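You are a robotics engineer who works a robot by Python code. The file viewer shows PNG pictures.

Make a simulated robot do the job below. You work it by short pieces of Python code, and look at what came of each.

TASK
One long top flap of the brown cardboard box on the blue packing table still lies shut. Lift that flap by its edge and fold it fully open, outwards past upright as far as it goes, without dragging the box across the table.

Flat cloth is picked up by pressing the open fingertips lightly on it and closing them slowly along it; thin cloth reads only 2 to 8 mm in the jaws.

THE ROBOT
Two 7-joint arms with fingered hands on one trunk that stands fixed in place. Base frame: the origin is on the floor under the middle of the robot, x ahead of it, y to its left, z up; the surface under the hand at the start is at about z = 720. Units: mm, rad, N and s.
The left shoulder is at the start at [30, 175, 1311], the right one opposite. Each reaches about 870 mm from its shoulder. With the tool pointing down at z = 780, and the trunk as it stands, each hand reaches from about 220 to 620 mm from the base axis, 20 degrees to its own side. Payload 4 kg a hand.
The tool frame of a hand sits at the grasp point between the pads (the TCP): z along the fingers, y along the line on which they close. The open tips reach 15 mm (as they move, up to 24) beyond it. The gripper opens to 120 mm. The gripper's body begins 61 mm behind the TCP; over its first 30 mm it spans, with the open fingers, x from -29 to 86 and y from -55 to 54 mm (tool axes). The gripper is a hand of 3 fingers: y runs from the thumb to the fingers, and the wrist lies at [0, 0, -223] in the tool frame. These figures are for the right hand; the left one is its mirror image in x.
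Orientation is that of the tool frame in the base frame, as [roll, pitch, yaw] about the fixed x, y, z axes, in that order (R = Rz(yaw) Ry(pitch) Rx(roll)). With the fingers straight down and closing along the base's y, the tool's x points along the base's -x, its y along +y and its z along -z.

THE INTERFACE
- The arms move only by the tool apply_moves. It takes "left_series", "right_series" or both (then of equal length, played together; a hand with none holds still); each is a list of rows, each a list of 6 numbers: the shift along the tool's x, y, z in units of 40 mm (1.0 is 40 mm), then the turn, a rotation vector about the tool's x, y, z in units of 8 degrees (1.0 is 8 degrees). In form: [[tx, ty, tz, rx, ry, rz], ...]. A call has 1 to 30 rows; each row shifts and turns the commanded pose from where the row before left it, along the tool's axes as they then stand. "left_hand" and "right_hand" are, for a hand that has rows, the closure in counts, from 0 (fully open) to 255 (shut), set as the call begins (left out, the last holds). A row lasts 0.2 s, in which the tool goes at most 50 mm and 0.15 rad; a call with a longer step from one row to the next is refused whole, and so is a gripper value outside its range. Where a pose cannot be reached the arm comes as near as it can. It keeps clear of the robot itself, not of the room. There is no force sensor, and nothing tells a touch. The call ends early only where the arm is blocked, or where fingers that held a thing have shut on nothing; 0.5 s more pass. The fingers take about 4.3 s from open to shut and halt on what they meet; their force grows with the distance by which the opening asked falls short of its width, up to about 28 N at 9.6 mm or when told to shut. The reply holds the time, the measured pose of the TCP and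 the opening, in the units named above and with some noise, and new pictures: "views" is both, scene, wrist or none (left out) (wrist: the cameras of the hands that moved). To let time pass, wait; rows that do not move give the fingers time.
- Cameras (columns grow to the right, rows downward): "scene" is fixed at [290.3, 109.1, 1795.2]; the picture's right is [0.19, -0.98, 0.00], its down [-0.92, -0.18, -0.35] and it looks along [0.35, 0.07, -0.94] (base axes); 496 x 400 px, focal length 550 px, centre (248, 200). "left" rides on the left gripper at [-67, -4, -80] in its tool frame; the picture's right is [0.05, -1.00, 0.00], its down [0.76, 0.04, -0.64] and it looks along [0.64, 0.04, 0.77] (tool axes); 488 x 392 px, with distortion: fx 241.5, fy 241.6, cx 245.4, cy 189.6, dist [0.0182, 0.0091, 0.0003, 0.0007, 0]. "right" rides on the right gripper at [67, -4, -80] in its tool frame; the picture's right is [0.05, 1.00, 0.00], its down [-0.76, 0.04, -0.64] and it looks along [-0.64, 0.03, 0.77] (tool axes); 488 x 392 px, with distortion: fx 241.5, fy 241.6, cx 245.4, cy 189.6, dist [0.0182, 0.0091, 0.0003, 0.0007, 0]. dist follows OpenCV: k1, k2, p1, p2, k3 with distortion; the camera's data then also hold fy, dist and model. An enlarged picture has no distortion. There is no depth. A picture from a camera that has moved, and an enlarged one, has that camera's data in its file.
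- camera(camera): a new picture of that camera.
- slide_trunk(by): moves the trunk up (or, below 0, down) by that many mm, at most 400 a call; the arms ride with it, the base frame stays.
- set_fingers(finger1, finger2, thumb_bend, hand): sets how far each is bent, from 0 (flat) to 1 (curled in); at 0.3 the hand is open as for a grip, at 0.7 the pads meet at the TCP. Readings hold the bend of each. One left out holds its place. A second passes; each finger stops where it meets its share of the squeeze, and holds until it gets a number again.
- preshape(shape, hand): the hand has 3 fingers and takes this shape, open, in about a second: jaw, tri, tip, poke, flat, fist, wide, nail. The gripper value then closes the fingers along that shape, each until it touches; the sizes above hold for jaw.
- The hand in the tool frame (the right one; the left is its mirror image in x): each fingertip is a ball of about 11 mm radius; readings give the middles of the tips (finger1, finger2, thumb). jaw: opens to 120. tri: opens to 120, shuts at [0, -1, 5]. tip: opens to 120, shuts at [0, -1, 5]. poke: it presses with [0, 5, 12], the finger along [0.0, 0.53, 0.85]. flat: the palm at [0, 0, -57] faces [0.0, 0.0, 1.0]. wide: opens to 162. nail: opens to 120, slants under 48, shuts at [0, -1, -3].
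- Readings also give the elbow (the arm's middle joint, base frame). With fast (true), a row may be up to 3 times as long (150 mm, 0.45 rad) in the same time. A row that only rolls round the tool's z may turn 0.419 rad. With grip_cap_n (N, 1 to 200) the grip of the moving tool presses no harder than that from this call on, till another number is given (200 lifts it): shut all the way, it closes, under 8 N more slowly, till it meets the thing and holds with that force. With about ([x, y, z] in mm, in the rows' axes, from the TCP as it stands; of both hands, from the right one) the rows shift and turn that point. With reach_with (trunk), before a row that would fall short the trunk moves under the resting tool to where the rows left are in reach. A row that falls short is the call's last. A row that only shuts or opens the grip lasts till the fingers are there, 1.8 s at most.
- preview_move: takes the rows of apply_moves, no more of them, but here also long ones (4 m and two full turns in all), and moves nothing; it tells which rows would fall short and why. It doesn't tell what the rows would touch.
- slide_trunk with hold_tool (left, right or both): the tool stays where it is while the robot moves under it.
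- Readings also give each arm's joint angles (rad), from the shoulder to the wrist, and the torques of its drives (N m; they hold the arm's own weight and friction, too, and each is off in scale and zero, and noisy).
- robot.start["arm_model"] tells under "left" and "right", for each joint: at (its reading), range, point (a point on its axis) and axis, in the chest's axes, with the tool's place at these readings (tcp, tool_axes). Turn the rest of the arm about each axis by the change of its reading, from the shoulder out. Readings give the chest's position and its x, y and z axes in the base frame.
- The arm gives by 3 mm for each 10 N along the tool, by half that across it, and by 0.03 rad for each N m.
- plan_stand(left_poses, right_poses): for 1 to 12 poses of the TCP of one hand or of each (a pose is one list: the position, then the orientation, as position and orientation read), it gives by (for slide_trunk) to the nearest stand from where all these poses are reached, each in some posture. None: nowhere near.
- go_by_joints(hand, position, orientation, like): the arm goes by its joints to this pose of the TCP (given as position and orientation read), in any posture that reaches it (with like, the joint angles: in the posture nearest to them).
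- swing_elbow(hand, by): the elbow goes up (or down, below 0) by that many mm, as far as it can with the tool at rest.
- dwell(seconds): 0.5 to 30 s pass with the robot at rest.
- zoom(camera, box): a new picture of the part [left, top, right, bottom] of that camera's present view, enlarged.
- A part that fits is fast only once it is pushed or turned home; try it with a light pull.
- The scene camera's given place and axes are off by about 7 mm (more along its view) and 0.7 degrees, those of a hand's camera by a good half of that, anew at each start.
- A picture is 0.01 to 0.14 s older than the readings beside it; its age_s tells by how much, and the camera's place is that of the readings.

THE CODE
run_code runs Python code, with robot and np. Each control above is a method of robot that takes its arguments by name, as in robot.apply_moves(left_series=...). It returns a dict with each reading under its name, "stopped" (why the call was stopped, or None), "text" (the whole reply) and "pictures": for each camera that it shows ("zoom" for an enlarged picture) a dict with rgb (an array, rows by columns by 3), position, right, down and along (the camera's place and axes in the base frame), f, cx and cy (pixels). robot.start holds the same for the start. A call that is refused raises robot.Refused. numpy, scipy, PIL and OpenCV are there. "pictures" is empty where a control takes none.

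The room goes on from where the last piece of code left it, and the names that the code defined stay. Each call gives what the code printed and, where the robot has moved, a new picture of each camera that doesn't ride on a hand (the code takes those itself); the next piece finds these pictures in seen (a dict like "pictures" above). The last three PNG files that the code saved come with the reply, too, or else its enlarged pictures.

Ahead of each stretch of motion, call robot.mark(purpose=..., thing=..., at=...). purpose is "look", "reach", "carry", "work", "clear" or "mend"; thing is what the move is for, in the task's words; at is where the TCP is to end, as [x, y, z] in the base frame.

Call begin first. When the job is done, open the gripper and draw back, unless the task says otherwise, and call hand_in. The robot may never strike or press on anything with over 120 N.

Request:
begin()

```text
The code runs in /workdir/runs/start0.
time: 0.0
left_position: [382.0, 361.9, 1209.9]
left_orientation: [-3.141, 0.0, -3.142]
left_finger_gap: 120.0
left_shape: jaw
left_bend: [0.3, 0.3, 0.3]
left_fingertips: [[-14.7, 71.7, 5.0], [14.8, 71.3, 5.0], [0.2, -71.9, 3.3]]
left_joint angles: [0.091, 0.204, -0.309, 1.965, -0.344, 0.873, 1.389]
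left_joint torques: [-2.26, -12.59, 1.61, -2.83, -0.11, -0.05, 0.0]
left_elbow: [133.8, 302.9, 1605.0]
right_position: [503.1, -12.1, 1218.9]
right_orientation: [3.142, -0.002, 3.141]
right_finger_gap: 120.1
right_shape: jaw
right_bend: [0.3, 0.3, 0.3]
right_fingertips: [[14.5, 69.8, 5.7], [-15.4, 69.6, 5.6], [0.7, -72.0, 3.0]]
right_joint angles: [-0.41, 0.723, -0.019, 1.504, -0.353, 1.08, -0.983]
right_joint torques: [-5.35, -13.26, 2.42, -6.35, 0.05, 0.07, -0.09]
right_elbow: [256.8, -162.4, 1555.6]
trunk travel left (down, up): [-373.0, 167.0]
chest position: [1.6, -0.4, 1309.5]
chest axes: [[1.0, -0.0004, -0.0004], [0.0004, 1.0, 0.0], [0.0004, 0.0, 1.0]]
at 0 s; pictures: scene
```

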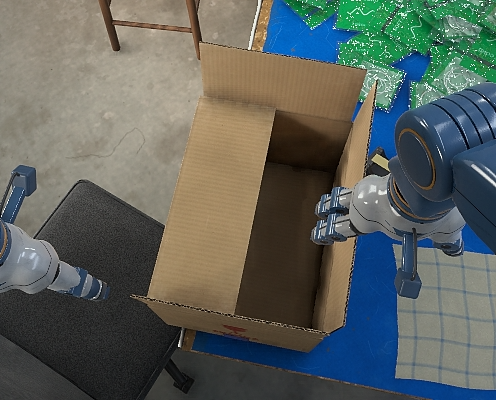

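```python
from PIL import Image
print(robot.start.keys())
print(robot.start["arm_model"])
P={}
for c in ["scene","left","right"]:
    r=robot.camera(camera=c)
    p=r["pictures"][c]; P[c]=p
    print(c,{k:(v if k!='rgb' else v.shape) for k,v in p.items()})
    Image.fromarray(p["rgb"]).resize((p["rgb"].shape[1]*2,p["rgb"].shape[0]*2),Image.LANCZOS).save(f"{c}0.png")
```

```text
dict_keys(['stopped', 'text', 'time', 'left_position', 'left_orientation', 'left_finger_gap', 'left_shape', 'left_bend', 'left_fingertips', 'left_joint angles', 'left_joint torques', 'left_elbow', 'right_position', 'right_orientation', 'right_finger_gap', 'right_shape', 'right_bend', 'right_fingertips', 'right_joint angles', 'right_joint torques', 'right_elbow', 'trunk travel left (down, up)', 'chest position', 'chest axes', 'pictures', 'arm_model'])
{'left': {'at': [0.09041, 0.20508, -0.3091, 1.96594, -0.34331, 0.87336, 1.38893], 'range': [[-2.25147, 2.25147], [-1.46608, 2.05949], [-2.56563, 2.56563], [0.03491, 2.56563], [-2.86234, 2.86234], [-2.00713, 2.00713], [-3.00197, 3.00197]], 'point': [[29.6, 120.1, -150.1], [29.5, 174.9, 0.2], [49.7, 210.2, 91.4], [129.4, 303.1, 292.9], [222.7, 332.6, 255.8], [380.2, 361.5, 121.7], [380.3, 361.5, 51.7]], 'axis': [[-0.0003, 0.3429, 0.9394], [-0.0902, 0.9355, -0.3415], [-0.2025, -0.353, -0.9135], [-0.3825, 0.8872, -0.258], [-0.7541, -0.1384, 0.642], [-0.1805, 0.9836, 0.0], [-0.0004, -0.0001, 1.0]], 'slides': [False, False, False, False, False, False, False], 'tcp': [380.3, 361.5, -100.9], 'tool_axes': [[-1.0, 0.0004, -0.0004], [0.0004, 1.0, 0.0001], [0.0004, 0.0001, -1.0]]}, 'right': {'at': [-0.4098, 0.72292, -0.01868, 1.505, -0.35256, 1.07966, -0.9821], 'range': [[-2.25147, 2.25147], [-1.46608, 2.05949], [-2.56563, 2.56563], [0.03491, 2.56563], [-2.86234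, 2.86234], [-2.00713, 2.00713], [-3.00197, 3.00197]], 'point': [[29.6, -120.2, -150.1], [29.5, -175.1, 0.2], [90.1, -176.0, 79.6], [256.4, -160.6, 245.9], [348.7, -114.0, 229.4], [501.9, -11.7, 131.0], [502.0, -11.6, 61.0]], 'axis': [[0.0003, 0.3429, -0.9394], [-0.3985, 0.8616, 0.3144], [0.6065, -0.0096, 0.795], [-0.3856, 0.8709, 0.3047], [0.7337, 0.4896, -0.4711], [-0.555, 0.8318, 0.0001], [0.0004, 0.0004, -1.0]], 'slides': [False, False, False, False, False, False, False], 'tcp': [502.0, -11.6, -91.6], 'tool_axes': [[-1.0, 0.0004, -0.0004], [0.0004, 1.0, 0.0004], [0.0004, 0.0004, -1.0]]}}
scene {'position': array([ 290.3,  109.1, 1795.2]), 'right': array([ 0.1922, -0.9814,  0.    ]), 'down': array([-0.9182, -0.1798, -0.3531]), 'along': array([ 0.3465,  0.0678, -0.9356]), 'f': 549.5, 'cx': 248.0, 'cy': 200.0, 'age_s': 0.087, 'rgb': (400, 496, 3)}
left {'position': array([ 449.,  357., 1289.]), 'right': array([-5.430e-02, -9.985e-01,  4.000e-04]), 'down': array([-0.7639,  0.0417,  0.644 ]), 'along': array([-0.643 ,  0.0346, -0.7651]), 'f': 241.5, 'cx': 245.4, 'cy': 189.6, 'fy': 241.6, 'dist': array([0.0182, 0.0091, 0.0003, 0.0007, 0.    ]), 'model': 'radial', 'age_s': 0.027, 'rgb': (392, 488, 3)}
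right {'position': array([ 435.5,  -14.9, 1297.9]), 'right': array([-5.240e-02,  9.986e-01,  4.000e-04]), 'down': array([0.7648, 0.0398, 0.643 ]), 'along': array([ 0.6421,  0.034 , -0.7659]), 'f': 241.5, 'cx': 245.4, 'cy': 189.6, 'fy': 241.6, 'dist': array([0.0182, 0.0091, 0.0003, 0.0007, 0.    ]), 'model': 'radial', 'age_s': 0.032, 'rgb': (392, 488, 3)}
at 0 s; pictures: scene0.png, left0.png, right0.png
```

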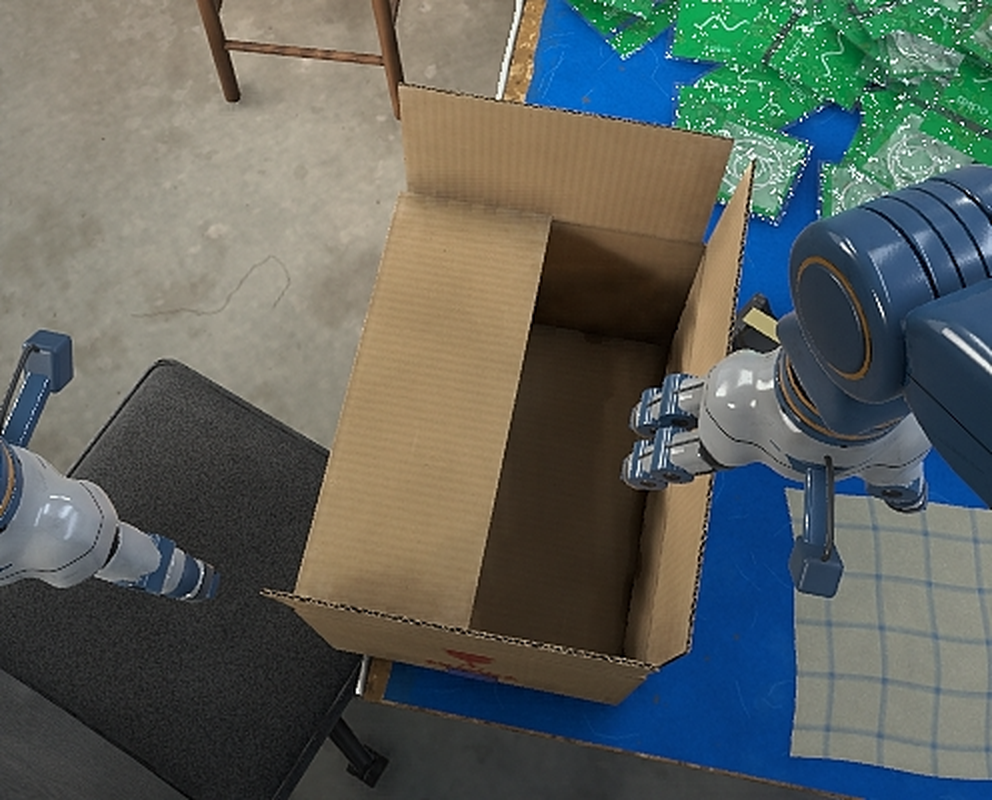

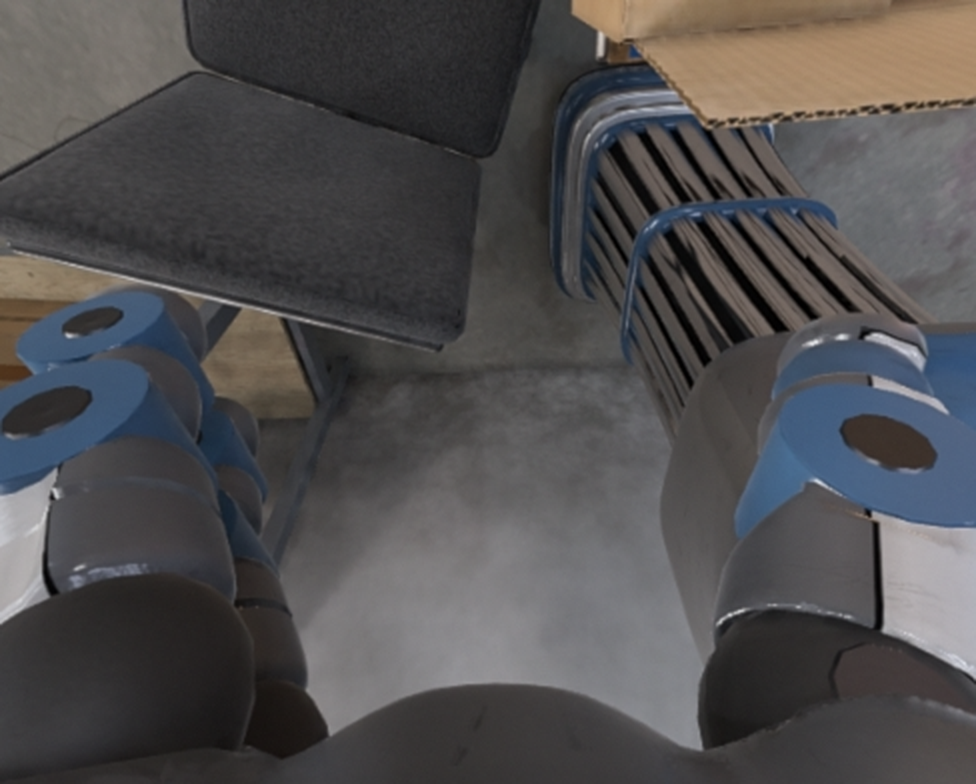

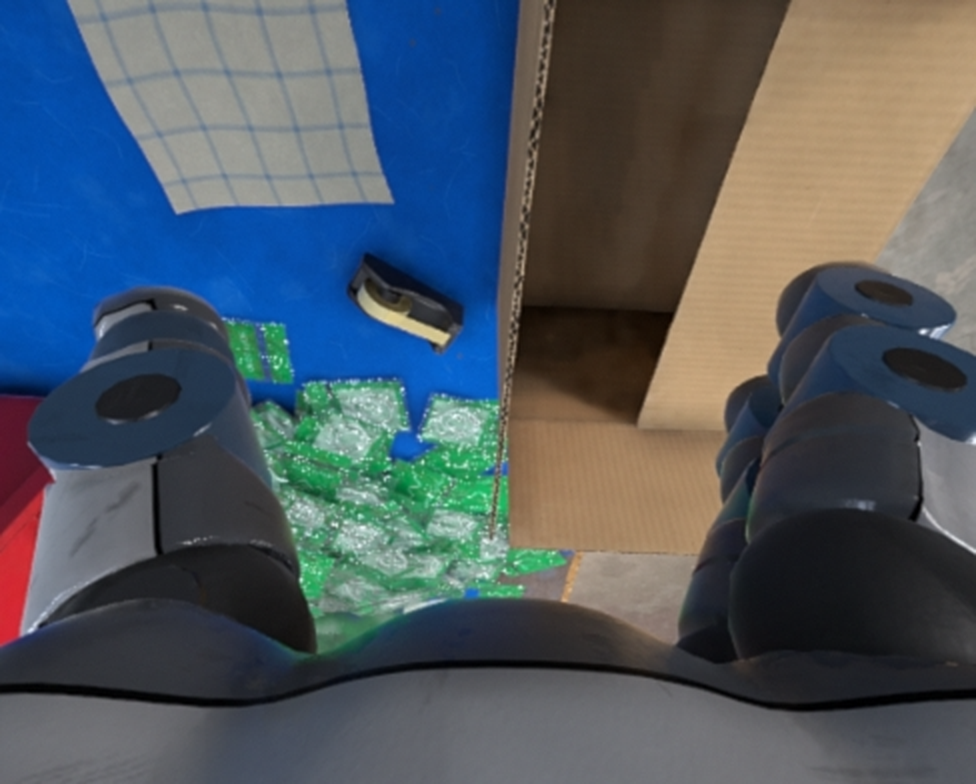

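```python
Z={}
for n,c,b in [("a","scene",[180,30,390,200]),("b","scene",[120,230,360,400]),("c","right",[230,130,400,300])]:
    r=robot.zoom(camera=c,box=b); p=r["pictures"]["zoom"]; Z[n]=p
    print(n,{k:(v if k!='rgb' else v.shape) for k,v in p.items()})
    Image.fromarray(p["rgb"]).resize((p["rgb"].shape[1]*2,p["rgb"].shape[0]*2),Image.LANCZOS).save(f"z{n}.png")
```

```text
a {'position': array([ 290.3,  109.1, 1795.2]), 'right': array([ 0.1922, -0.9814,  0.    ]), 'down': array([-0.9182, -0.1798, -0.3531]), 'along': array([ 0.3465,  0.0678, -0.9356]), 'f': 1292.9, 'cx': 160.9, 'cy': 400.0, 'age_s': 0.087, 'rgb': (400, 496, 3)}
b {'position': array([ 290.3,  109.1, 1795.2]), 'right': array([ 0.1922, -0.9814,  0.    ]), 'down': array([-0.9182, -0.1798, -0.3531]), 'along': array([ 0.3465,  0.0678, -0.9356]), 'f': 1135.6, 'cx': 264.5, 'cy': -13.3, 'age_s': 0.087, 'rgb': (400, 496, 3)}
c {'position': array([ 435.5,  -14.9, 1297.9]), 'right': array([-5.240e-02,  9.986e-01,  4.000e-04]), 'down': array([0.7648, 0.0398, 0.643 ]), 'along': array([ 0.6421,  0.034 , -0.7659]), 'f': 558.3, 'cx': 84.8, 'cy': 137.6, 'age_s': 0.032, 'rgb': (392, 488, 3)}
at 0 s; pictures: za.png, zb.png, zc.png
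```

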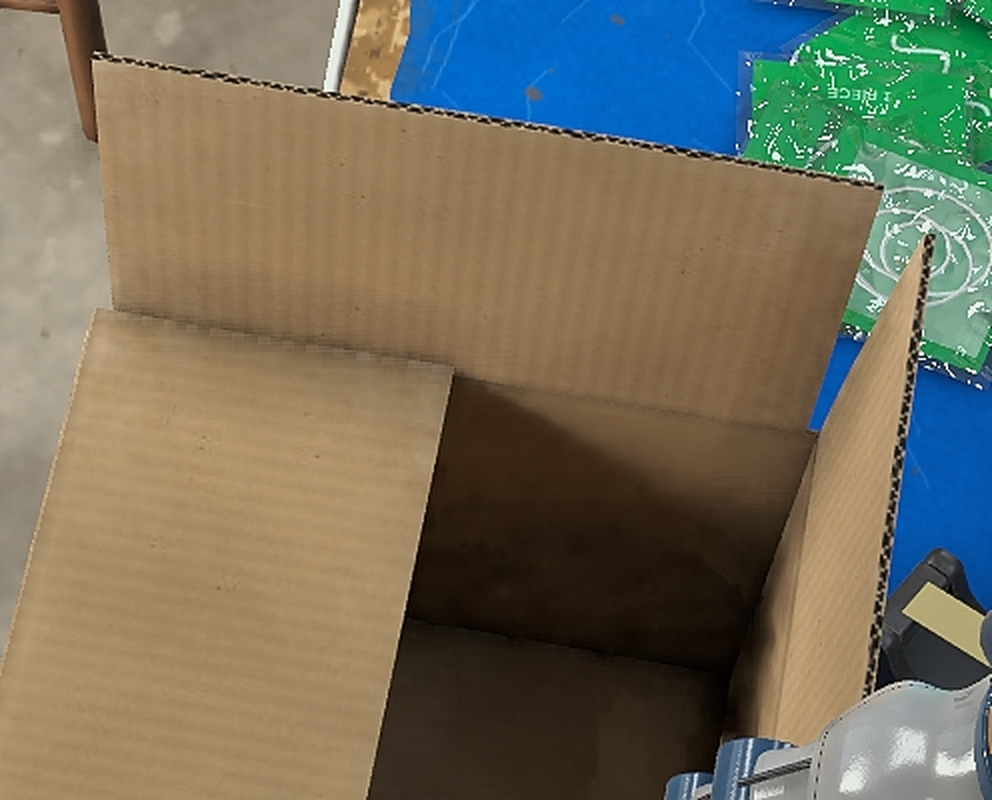

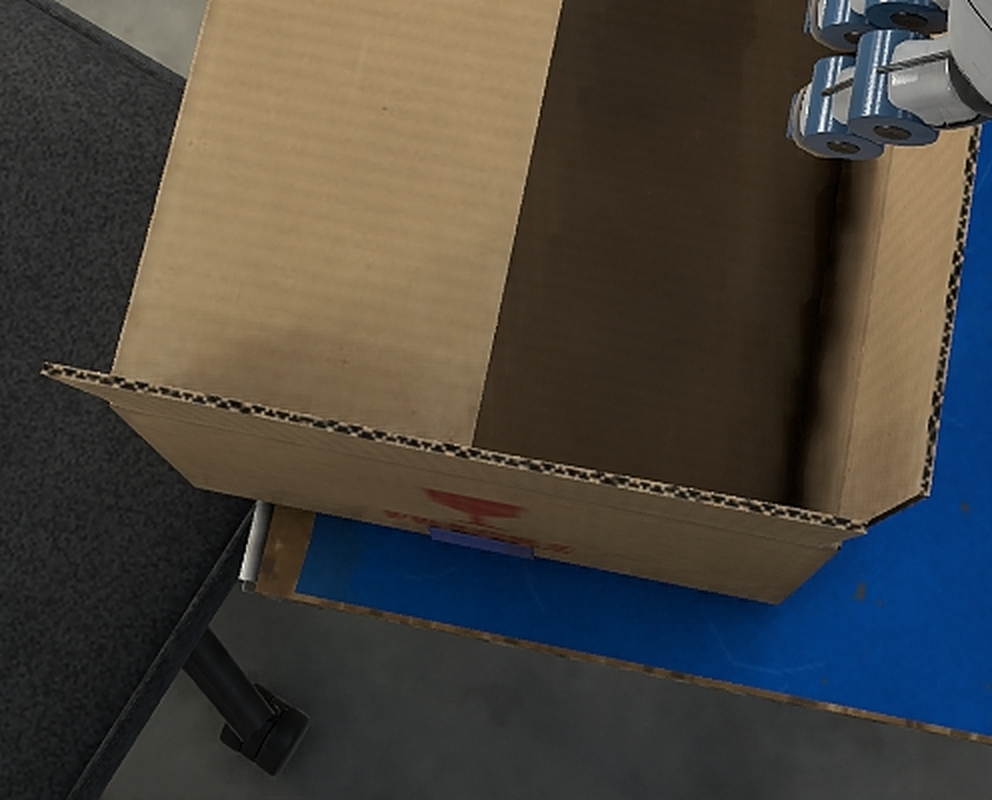

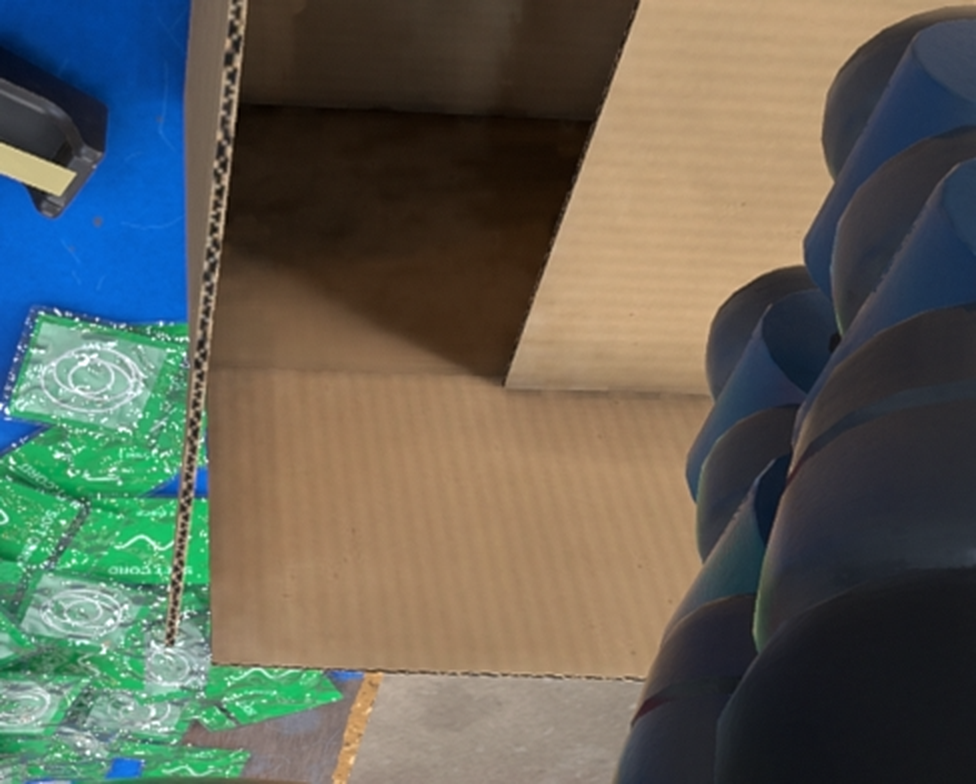

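```python
import cv2
def ray(p,u,v,s=2):
    u=(u+0.5)/s-0.5; v=(v+0.5)/s-0.5
    if 'dist' in p:
        K=np.array([[p['f'],0,p['cx']],[0,p['fy'],p['cy']],[0,0,1]])
        x,y=cv2.undistortPoints(np.array([[[u,v]]],float),K,np.array(p['dist']))[0,0]
    else:
        x=(u-p['cx'])/p['f']; y=(v-p['cy'])/p['f']
    d=p['along']+x*p['right']+y*p['down']
    return np.array(p['position'],float),d/np.linalg.norm(d)
def tri(*rs):
    A=sum(np.eye(3)-np.outer(d,d) for o,d in rs); b=sum((np.eye(3)-np.outer(d,d))@o for o,d in rs)
    X=np.linalg.solve(A,b)
    return X.round(1),[round(float(np.linalg.norm(np.cross(X-o,d))),1) for o,d in rs]
def onz(r,z):
    o,d=r; return (o+d*(z-o[2])/d[2]).round(1)
def proj(p,X,s=2):
    d=np.array(X)-p['position']; z=d@p['along']
    return np.array([(p['cx']+p['f']*(d@p['right'])/z+.5)*s-.5,(p['cy']+p['f']*(d@p['down'])/z+.5)*s-.5])
print("flap far free corner",tri(ray(Z['a'],454,368),ray(Z['c'],506,386)))
print("far flap top right",tri(ray(Z['a'],883,187),ray(Z['c'],213,663)))
print("right flap top far",tri(ray(Z['a'],930,235),ray(Z['c'],171,645)))
print("box far right top",tri(ray(Z['a'],812,431),ray(Z['c'],208,368)))
print("near flap top left",tri(ray(Z['b'],43,368),ray(P['left'],706,124)))
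print("near left top",tri(ray(Z['b'],112,403),ray(P['left'],632,40)))
print("bottom near L",onz(ray(Z['b'],195,486),720),"R",onz(ray(Z['b'],778,603),720))
for z in (940,950,960,970):
    print(z,"hinge far",onz(ray(Z['a'],96,309),z),"hinge near",onz(ray(Z['b'],110,403),z),"free far",onz(ray(Z['a'],454,368),z),"free near",onz(ray(Z['b'],473,445),z),"R far",onz(ray(Z['a'],818,432),z),"R near",onz(ray(Z['b'],841,547),z))
```

```text
flap far free corner (array([784.6, 154.6, 947.3]), [1.3, 1.3])
far flap top right (array([ 801.5,   21.4, 1077.7]), [1.6, 1.6])
right flap top far (array([ 782.8,    5.1, 1082.6]), [1.5, 1.5])
box far right top (array([784.4,  20.4, 944.5]), [0.0, 0.0])
near flap top left (array([ 397.2,  281.8, 1089.1]), [4.0, 4.0])
near left top (array([409.6, 284.2, 963.3]), [5.7, 5.7])
bottom near L [408. 291. 720.] R [408.1  16.1 720. ]
940 hinge far [786.8 294.1 940. ] hinge near [407.6 292.6 940. ] free far [787.8 155.8 940. ] free near [418.5 155.7 940. ] R far [787.   17.6 940. ] R near [408.1  15.5 940. ]
950 hinge far [781.  291.9 950. ] hinge near [406.3 290.5 950. ] free far [781.9 155.3 950. ] free near [417.  155.1 950. ] R far [781.2  18.7 950. ] R near [406.7  16.6 950. ]
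960 hinge far [775.2 289.8 960. ] hinge near [404.9 288.3 960. ] free far [776.1 154.7 960. ] free near [415.5 154.6 960. ] R far [775.4  19.7 960. ] R near [405.4  17.7 960. ]
970 hinge far [769.4 287.6 970. ] hinge near [403.5 286.2 970. ] free far [770.3 154.2 970. ] free near [414. 154. 970.] R far [769.6  20.8 970. ] R near [404.   18.8 970. ]
at 0 s; pictures: none, as the robot has not moved
```

```python
for n,c,b in [("d","scene",[0,190,150,330]),("e","scene",[296,110,496,310]),("f","left",[250,0,488,130])]:
    r=robot.zoom(camera=c,box=b); p=r["pictures"]["zoom"]; Z[n]=p
    Image.fromarray(p["rgb"]).resize((p["rgb"].shape[1]*2,p["rgb"].shape[0]*2),Image.LANCZOS).save(f"z{n}.png")
print("table corner",onz(ray(Z['b'],245,588),720),onz(ray(Z['a'],330,80),720))
for z in (800,900,1000): print("chair back top",onz(ray(P['left'],455,340),z),onz(ray(P['left'],0,230),z))
```

```text
table corner [367.6 257.3 720. ] [1064.6  256.8  720. ]
chair back top [104.6 420.5 800. ] [266.1 871.8 800. ]
chair back top [175.  407.5 900. ] [303.5 766.5 900. ]
chair back top [ 245.5  394.5 1000. ] [ 340.9  661.3 1000. ]
at 0 s; pictures: zd.png, ze.png, zf.png
```

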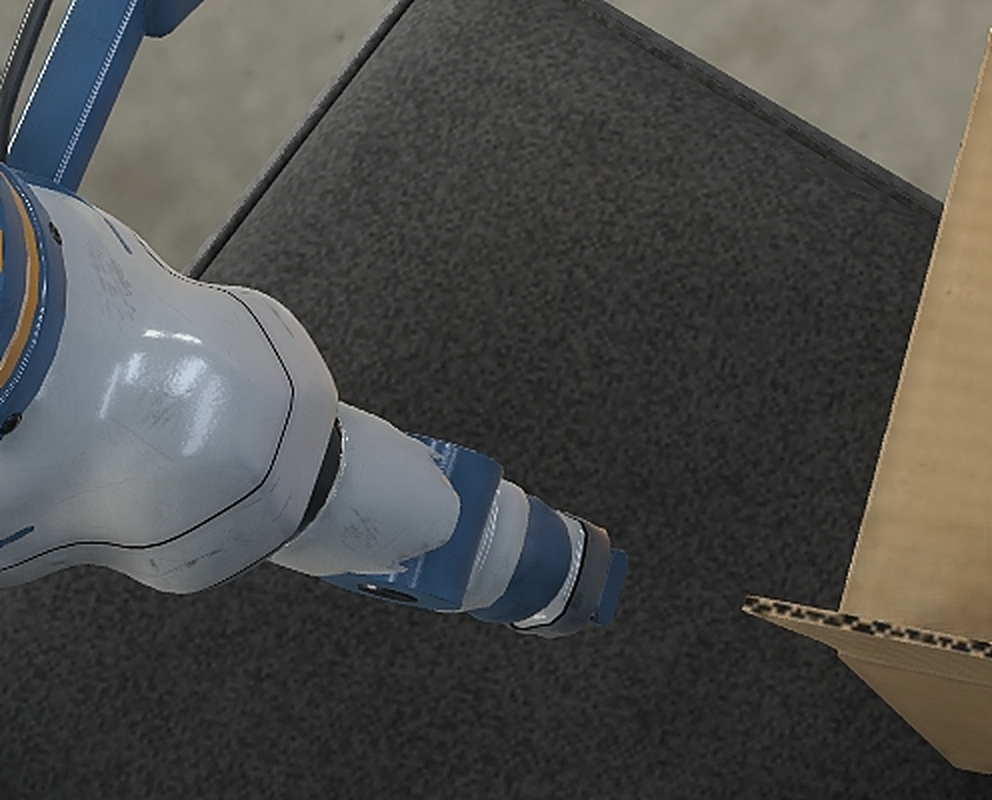

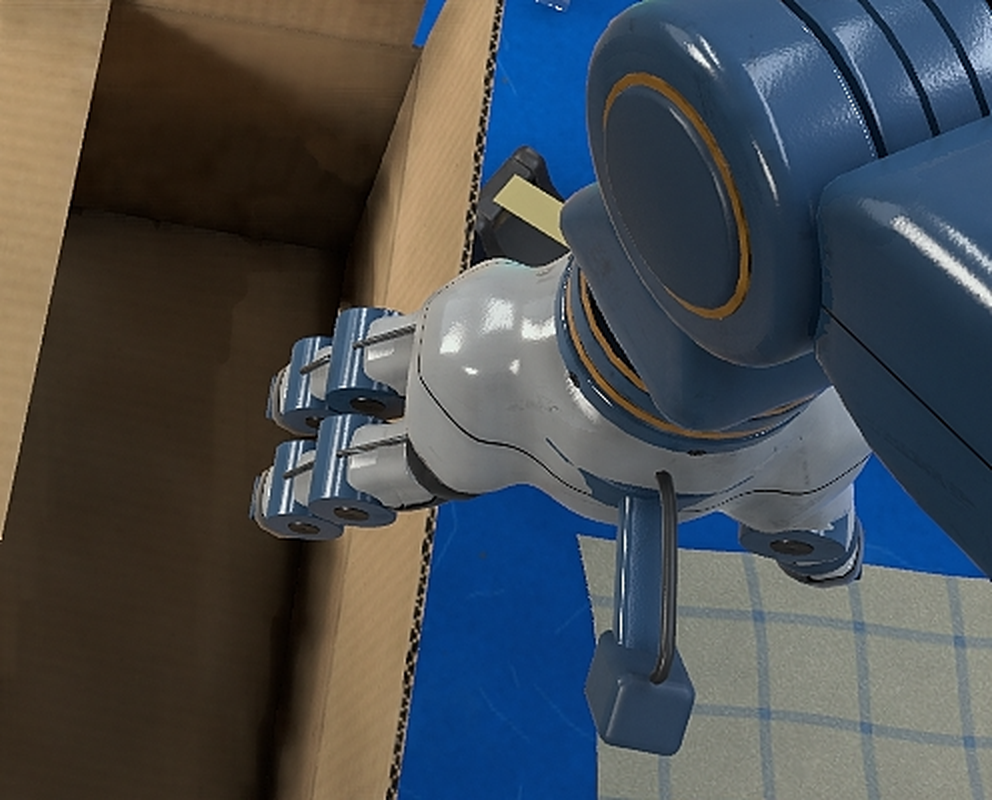

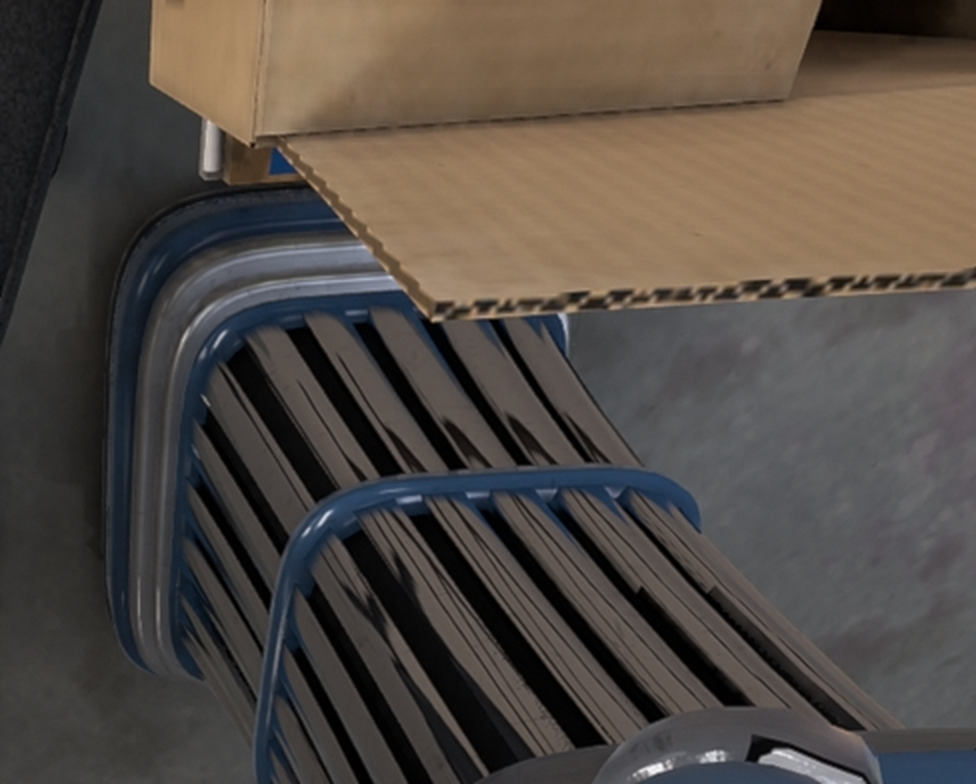

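```python
from scipy.spatial.transform import Rotation as Rot
R0=np.diag([-1.,1,-1])
def Rphi(phi): return Rot.from_euler('x',phi,degrees=True).as_matrix()@R0
def meas(r,h): return np.array(r[h+'_position'],float),Rot.from_euler('xyz',r[h+'_orientation']).as_matrix()
cmd={h:(np.array(robot.start[h+'_position'],float),R0.copy()) for h in('left','right')}
def rows(h,poses):
    p,R=cmd[h]; out=[]
    for q,S in poses:
        out.append([float(v) for v in np.r_[R.T@(q-p)/40, Rot.from_matrix(R.T@S).as_rotvec(degrees=True)/8]]); p,R=q,S
    return out
TH=np.array([0,-44,8.])
def tp(y,z,phi,x=540):
    R=Rphi(phi); return np.array([x,y,z])-R@TH,R
HY,HZ=291.,945.
def arc(th,phi,r=116,off=13.5):
    t=np.radians(th); e=np.array([-np.cos(t),np.sin(t)]); n=np.array([np.sin(t),np.cos(t)])
    y,z=np.array([HY,HZ])+r*e-off*n
    return tp(y,z,phi)
def ease(n): s=np.arange(1,n+1)/n; return s*s*(3-2*s)
def bez(ps,s):
    ps=[np.array(p,float) for p in ps]
    while len(ps)>1: ps=[a*(1-s)+b*s for a,b in zip(ps,ps[1:])]
    return ps[0]
goal,_=tp(125,985,30)
N=16
LA=[(bez([cmd['left'][0],[480,300,1200],[540,165,1130],goal],s),Rphi(30*s)) for s in ease(N)]
rg=np.array([480,-165,1219.])
RA=[(cmd['right'][0]*(1-s)+rg*s,R0) for s in np.r_[ease(8),np.ones(N-8)]]
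print(goal)
print(robot.preview_move(left_series=rows('left',LA),right_series=rows('right',RA))['text'])
L2=LA[3::4]+[tp(135,925,32),arc(0,40)]+[arc(t,np.interp(t,[0,90,180,260],[40,20,0,-50])) for t in range(20,261,20)]
R2=RA[3::4]+[RA[-1]]*(len(L2)-4)
print(robot.preview_move(left_series=rows('left',L2),right_series=rows('right',R2))['text'])
def intool(p,pose,u,v,x,s=2):
    o,d=ray(p,u,v,s); q,R=pose; o=R.T@(o-q); d=R.T@d
    return (o+d*(x-o[0])/d[0]).round(1)
ps=meas(robot.start,'left')
print(intool(P['left'],ps,888,443,-15),intool(P['left'],ps,47,410,-28),intool(P['left'],ps,92,321,-28))
```

```text
[ 540.          159.10511777 1013.92820323]
every row is in reach
left fingertips at the last pose, as now bent (base frame): [[554.0, 223.0, 1045.0], [524.0, 223.0, 1045.0], [539.0, 98.0, 975.0]]
right fingertips at the last pose, as now bent (base frame): [[464.0, -95.0, 1214.0], [494.0, -95.0, 1214.0], [479.0, -237.0, 1216.0]]
left hand would fall short: row 17, 18, 19 (row 17: the arm is stretched; short by 24.0 mm and 0.105 rad; the last pose is in reach with the trunk moved by -200.0 mm; with reach_with the robot looks for a place from which the rows are in reach)
left fingertips at the last pose, as now bent (base frame): [[554.0, 400.0, 747.0], [524.0, 400.0, 747.0], [539.0, 310.0, 858.0]]
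right fingertips at the last pose, as now bent (base frame): [[464.0, -95.0, 1214.0], [494.0, -95.0, 1214.0], [479.0, -237.0, 1216.0]]
[-15.  -55.7 -33.9] [-28.   52.2 -35. ] [-28.   59.9 -14.4]
at 0 s; pictures: scene
```

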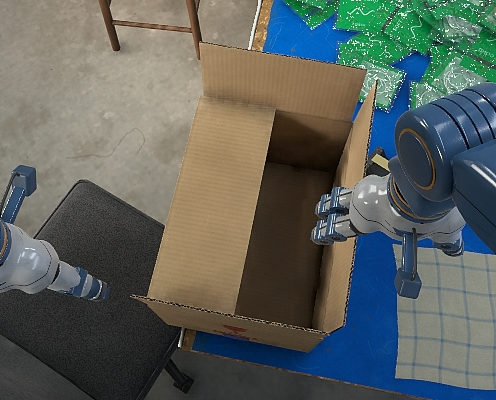

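```python
robot.mark(purpose="reach",thing="edge of the shut long flap",at=[540,150,1005])
r=robot.set_fingers(thumb_bend=0.63,hand="left")
print(r['text'])
def snap(c,name=None,box=None):
    if box is None: p=robot.camera(camera=c)["pictures"][c]
    else: p=robot.zoom(camera=c,box=box)["pictures"]["zoom"]
    if name: Image.fromarray(p["rgb"]).resize((p["rgb"].shape[1]*2,p["rgb"].shape[0]*2),Image.LANCZOS).save(name+".png")
    return p
pl=snap('left','l1')
```

```text
time: 1.2
left_position: [382.0, 362.0, 1209.9]
left_orientation: [-3.141, 0.0, -3.142]
left_finger_gap: 81.5
left_shape: fingers
left_bend: [0.3, 0.3, 0.63]
left_fingertips: [[-14.7, 71.7, 5.0], [14.8, 71.3, 5.0], [0.3, -25.3, 4.7]]
left_joint angles: [0.091, 0.204, -0.309, 1.965, -0.344, 0.873, 1.389]
left_joint torques: [-2.44, -12.54, 1.56, -2.46, -0.11, -0.13, -0.04]
left_elbow: [133.8, 302.9, 1605.0]
right_position: [503.1, -12.1, 1218.9]
right_orientation: [3.142, -0.002, 3.141]
right_finger_gap: 120.1
right_shape: jaw
right_bend: [0.3, 0.3, 0.3]
right_fingertips: [[14.5, 69.8, 5.7], [-15.4, 69.6, 5.6], [0.7, -72.0, 3.0]]
right_joint angles: [-0.41, 0.723, -0.019, 1.504, -0.353, 1.08, -0.983]
right_joint torques: [-5.03, -13.23, 2.37, -6.28, 0.04, 0.09, -0.09]
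right_elbow: [256.8, -162.4, 1555.6]
trunk travel left (down, up): [-373.0, 167.0]
chest position: [1.6, -0.4, 1309.5]
chest axes: [[1.0, -0.0004, -0.0004], [0.0004, 1.0, 0.0], [0.0004, 0.0, 1.0]]
at 1 s; pictures: scene, l1.png
```

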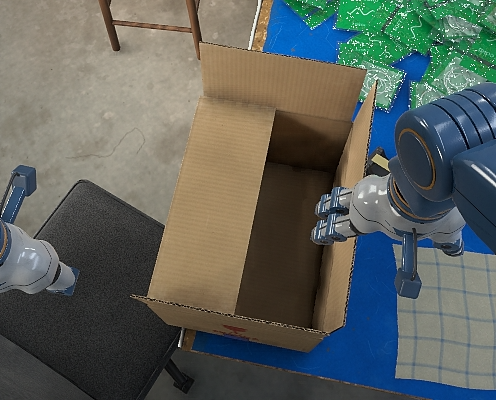

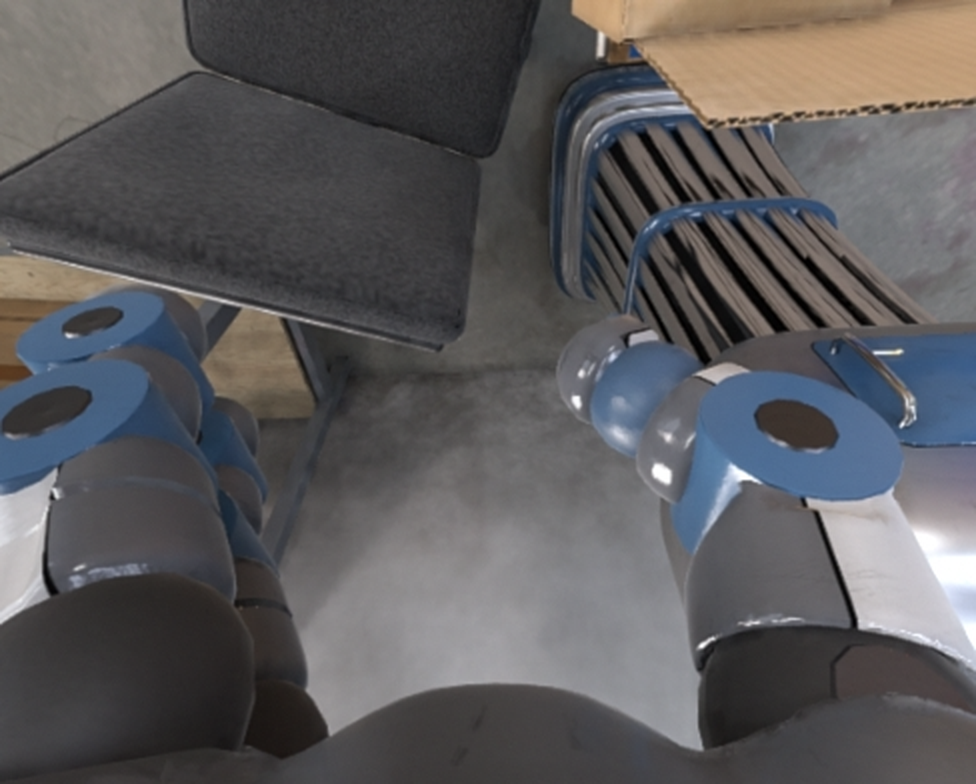

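```python
TH=np.array([0,-25.3,4.7])
print(intool(pl,ps,797,426,-15))
goal,_=tp(128,985,27)
LA=[(bez([cmd['left'][0],[480,300,1200],[540,160,1130],goal],s),Rphi(27*s)) for s in ease(N)]
def go(L=None,Rr=None,**k):
    a={}
    if L: a['left_series']=rows('left',L)
    if Rr: a['right_series']=rows('right',Rr)
    r=robot.apply_moves(**a,**k)
    if L: cmd['left']=L[-1]
    if Rr: cmd['right']=Rr[-1]
    if r['stopped']: print("STOPPED",r['stopped'])
    return r
print(np.abs(np.array(rows('left',LA))).max(0))
robot.mark(purpose="reach",thing="edge of the shut long flap",at=[float(v) for v in goal])
r=go(LA,RA); print(r['text'],goal)
pl2=snap('left','l2'); pr2=snap('right','r2')
```

```text
[-15.  -45.6 -30.2]
[0.47830287 0.70440463 0.45647072 0.3147583  0.         0.        ]
time: 5.3
left_position: [538.5, 147.1, 998.8]
left_orientation: [2.669, -0.002, 3.141]
left_finger_gap: 79.6
left_shape: fingers
left_bend: [0.3, 0.3, 0.63]
left_fingertips: [[-14.7, 71.7, 5.0], [14.8, 71.3, 5.0], [0.1, -23.0, 3.7]]
left_joint angles: [-0.396, 1.227, -0.375, 1.401, -0.607, 0.85, 2.276]
left_joint torques: [-5.84, -24.13, -1.33, -2.08, -0.47, 0.17, 0.04]
left_elbow: [334.2, 96.4, 1426.3]
right_position: [480.3, -163.7, 1219.2]
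right_orientation: [3.142, -0.003, 3.141]
right_finger_gap: 120.1
right_shape: jaw
right_bend: [0.3, 0.3, 0.3]
right_fingertips: [[14.5, 69.8, 5.7], [-15.4, 69.6, 5.6], [0.7, -72.0, 3.0]]
right_joint angles: [-0.169, 0.485, -0.061, 1.742, -0.384, 0.993, -1.232]
right_joint torques: [-4.67, -11.05, 2.36, -6.08, 0.04, 0.06, -0.12]
right_elbow: [213.8, -243.4, 1581.7]
left joints allow a turn about the tool's z of: [5.585, -1.745]
right joints allow a turn about the tool's z of: [5.236, -1.92]
trunk travel left (down, up): [-373.0, 167.0]
chest position: [1.8, -0.4, 1309.5]
chest axes: [[1.0, -0.0003, -0.0005], [0.0003, 1.0, 0.0], [0.0005, 0.0, 1.0]] [ 540.          148.40870971 1000.67369031]
at 5 s; pictures: scene, l2.png, r2.png
```

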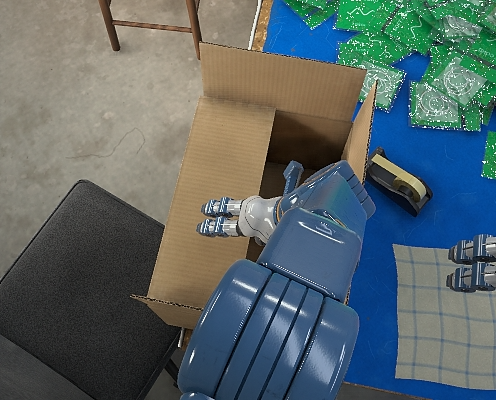

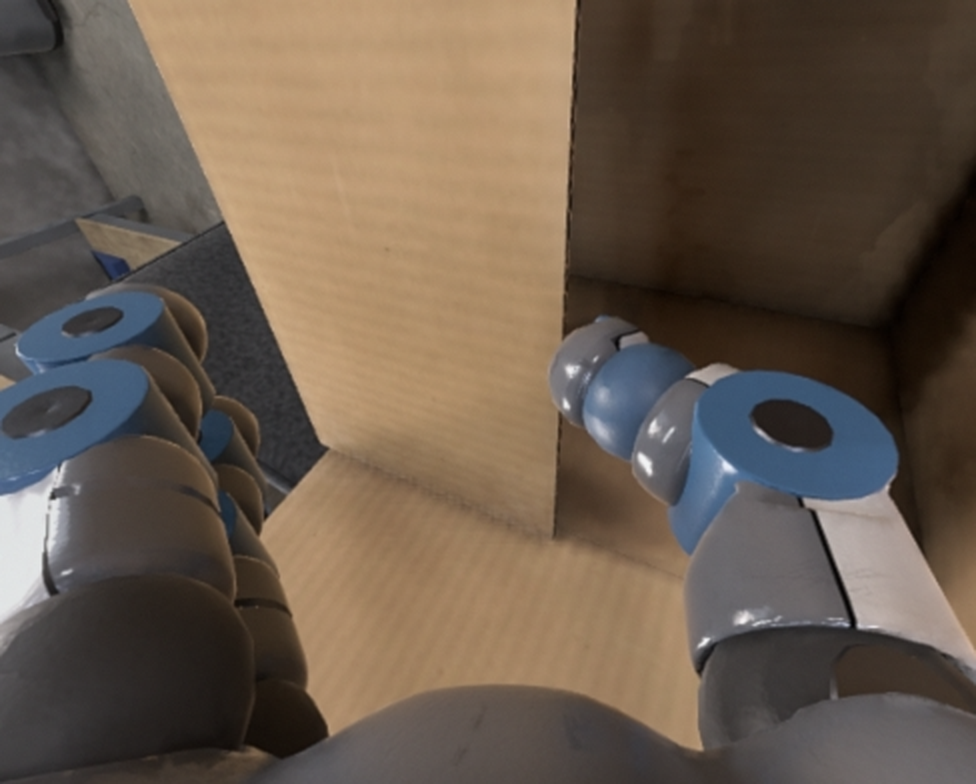

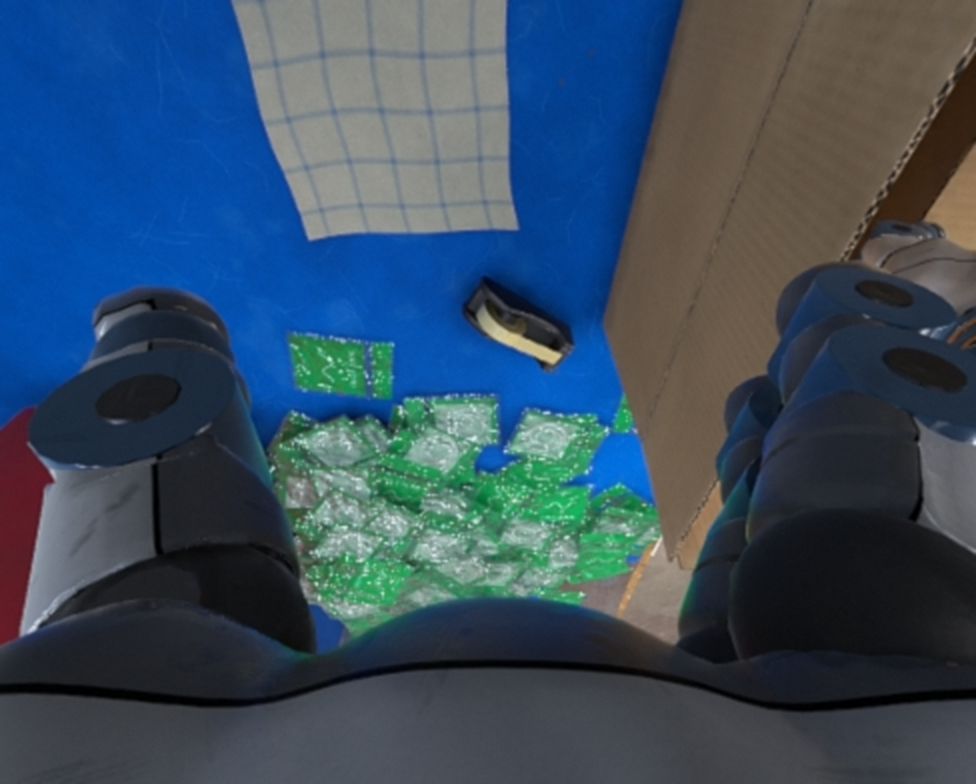

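```python
print("free near corner",tri(ray(pl2,554,539),ray(Z['f'],790,98)))
print("hinge near corner",tri(ray(pl2,321,443),ray(Z['f'],256,135)))
for z in (942,947,952,957):
    print(z,onz(ray(pl2,576,10),z),onz(ray(pl2,565,250),z),onz(ray(pl2,554,539),z),'|',onz(ray(pl2,128,0),z),onz(ray(pl2,321,443),z))
# right flap top edge from right cam
for z in (1078,1083,1088): print(z,onz(ray(pr2,965,55),z),onz(ray(pr2,850,248),z),onz(ray(P['right'],548,5),z))
S0=snap('scene','s_ref',[180,30,390,200])
```

```text
free near corner (array([415.8, 147.2, 957.4]), [1.3, 1.3])
hinge near corner (array([414.4, 284.6, 954.8]), [0.0, 0.0])
942 [597.9 154.4 942. ] [542.9 154.2 942. ] [391.3 153.1 942. ] | [602.8 306.6 942. ] [392.9 304.2 942. ]
947 [598.2 152.6 947. ] [545.4 152.4 947. ] [399.8 151.4 947. ] | [603.  298.8 947. ] [401.4 296.5 947. ]
952 [598.6 150.8 952. ] [547.9 150.7 952. ] [408.3 149.7 952. ] | [603.1 291.  952. ] [409.8 288.8 952. ]
957 [598.9 149.1 957. ] [550.4 148.9 957. ] [416.8 148.  957. ] | [603.2 283.2 957. ] [418.3 281.1 957. ]
1078 [ 430.2    9.7 1078. ] [ 505.2    9.5 1078. ] [ 444.4    5.9 1078. ]
1083 [ 429.7    5.7 1083. ] [ 503.1    5.5 1083. ] [ 444.2    5.4 1083. ]
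1088 [ 429.3    1.7 1088. ] [ 501.     1.5 1088. ] [ 444.     4.9 1088. ]
at 5 s; pictures: s_ref.png
```

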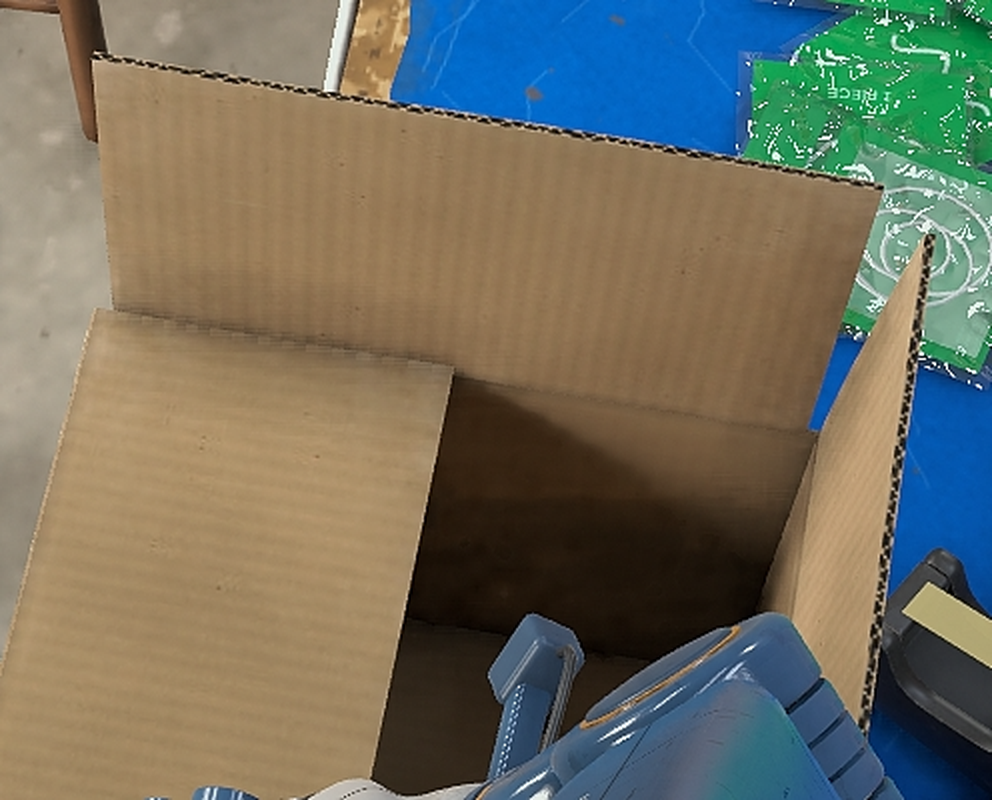

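```python
TH=np.array([0,-23,3.7]); HY,HZ=289.,950.
def phi_of(t): return float(np.interp(t,[0,25,90,180,260],[35,35,20,0,-50]))
def A(t,r=119): return arc(t,phi_of(t),r=r)
L=[tp(129,975,27),tp(131,958,26.5),tp(133,942,26.5),tp(138,932,27.5),tp(148,927,30),tp(159,925,33),tp(168,926,35)]
robot.mark(purpose="reach",thing="edge of the shut long flap",at=[float(v) for v in L[-1][0]])
r=go(L); print(r['left_position'],r['left_orientation'],r['left_fingertips'],r['left_joint torques'])
pl3=snap('left','l3'); s=snap('scene','s3',[180,30,390,200])
```

```text
[538.9, 184.5, 943.0] [2.53, -0.003, -3.14] [[-14.7, 71.7, 5.0], [14.8, 71.3, 5.0], [0.1, -23.0, 3.7]] [-5.7, -23.87, -2.59, -1.62, -0.52, 0.4, 0.08]
at 7 s; pictures: scene, l3.png, s3.png
```

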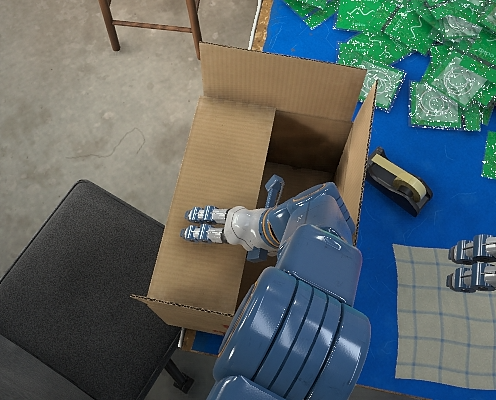

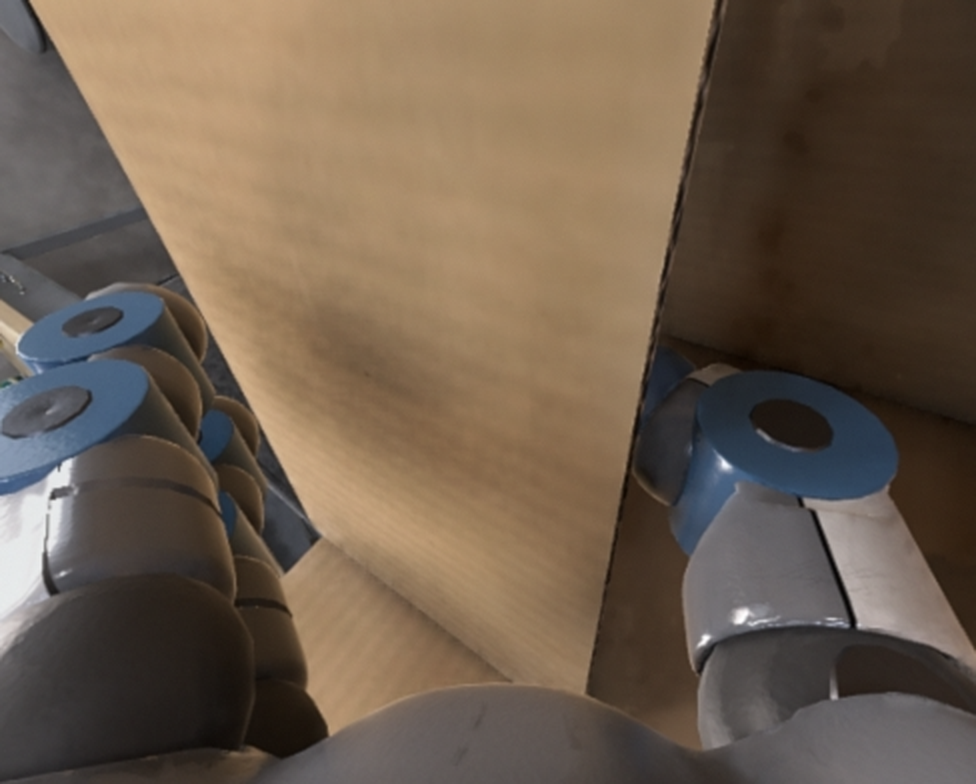

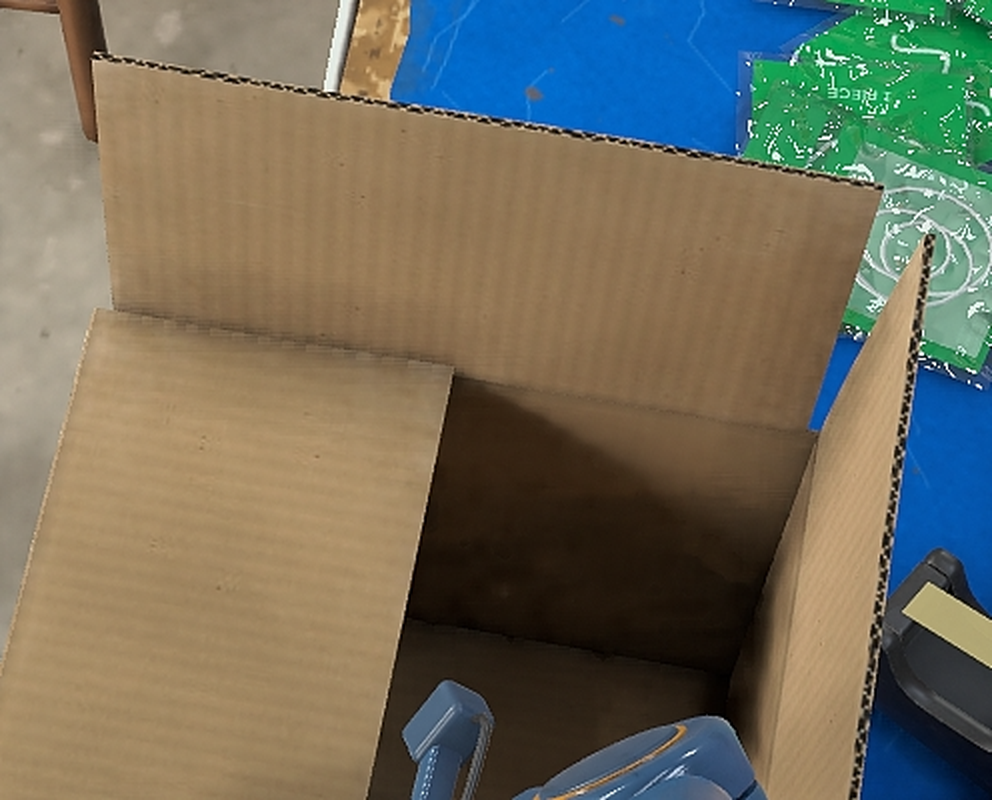

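```python
def gray(p): return cv2.cvtColor(p['rgb'],cv2.COLOR_RGB2GRAY).astype(np.float32)
def shift(a,b,u,v,w=10,h=10,m=14):
    T=gray(a)[v-h:v+h+1,u-w:u+w+1]; I=gray(b)[v-h-m:v+h+m+1,u-w-m:u+w+m+1]
    M=cv2.matchTemplate(I,T,cv2.TM_CCOEFF_NORMED); j,i=np.unravel_index(M.argmax(),M.shape)
    def sub(x,k): return 0 if k in(0,len(x)-1) else 0.5*(x[k-1]-x[k+1])/(x[k-1]-2*x[k]+x[k+1])
    return np.array([(i-m+sub(M[j],i))*0.66,(j-m+sub(M[:,i],j))*0.66,M.max()]).round(2)
def boxmove(name=None):
    s=snap('scene',name,[180,30,390,200])
    return s,np.array([shift(S0,s,*q) for q in [(300,67,30,6),(432,94,12,8),(463,126,6,12)]])
L=[A(t) for t in (0,5,11,18,26,34,42,50)]
robot.mark(purpose="work",thing="long flap: lift by its edge and fold open",at=[float(v) for v in L[-1][0]])
r=go(L); print(r['left_position'],r['left_orientation'],r['left_fingertips'],r['left_joint torques'])
pl4=snap('left','l4'); print(boxmove('s4')[1])
```

```text
[536.1, 217.7, 1045.7] [2.634, 0.001, 3.14] [[-14.7, 71.7, 5.0], [14.8, 71.3, 5.0], [0.1, -22.0, 3.1]] [-5.87, -22.4, -1.35, -2.17, -0.34, 0.2, 0.0]
[[ 0.01 -0.01  1.  ]
 [-0.   -0.01  1.  ]
 [ 0.    0.    1.  ]]
at 9 s; pictures: scene, l4.png, s4.png
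```

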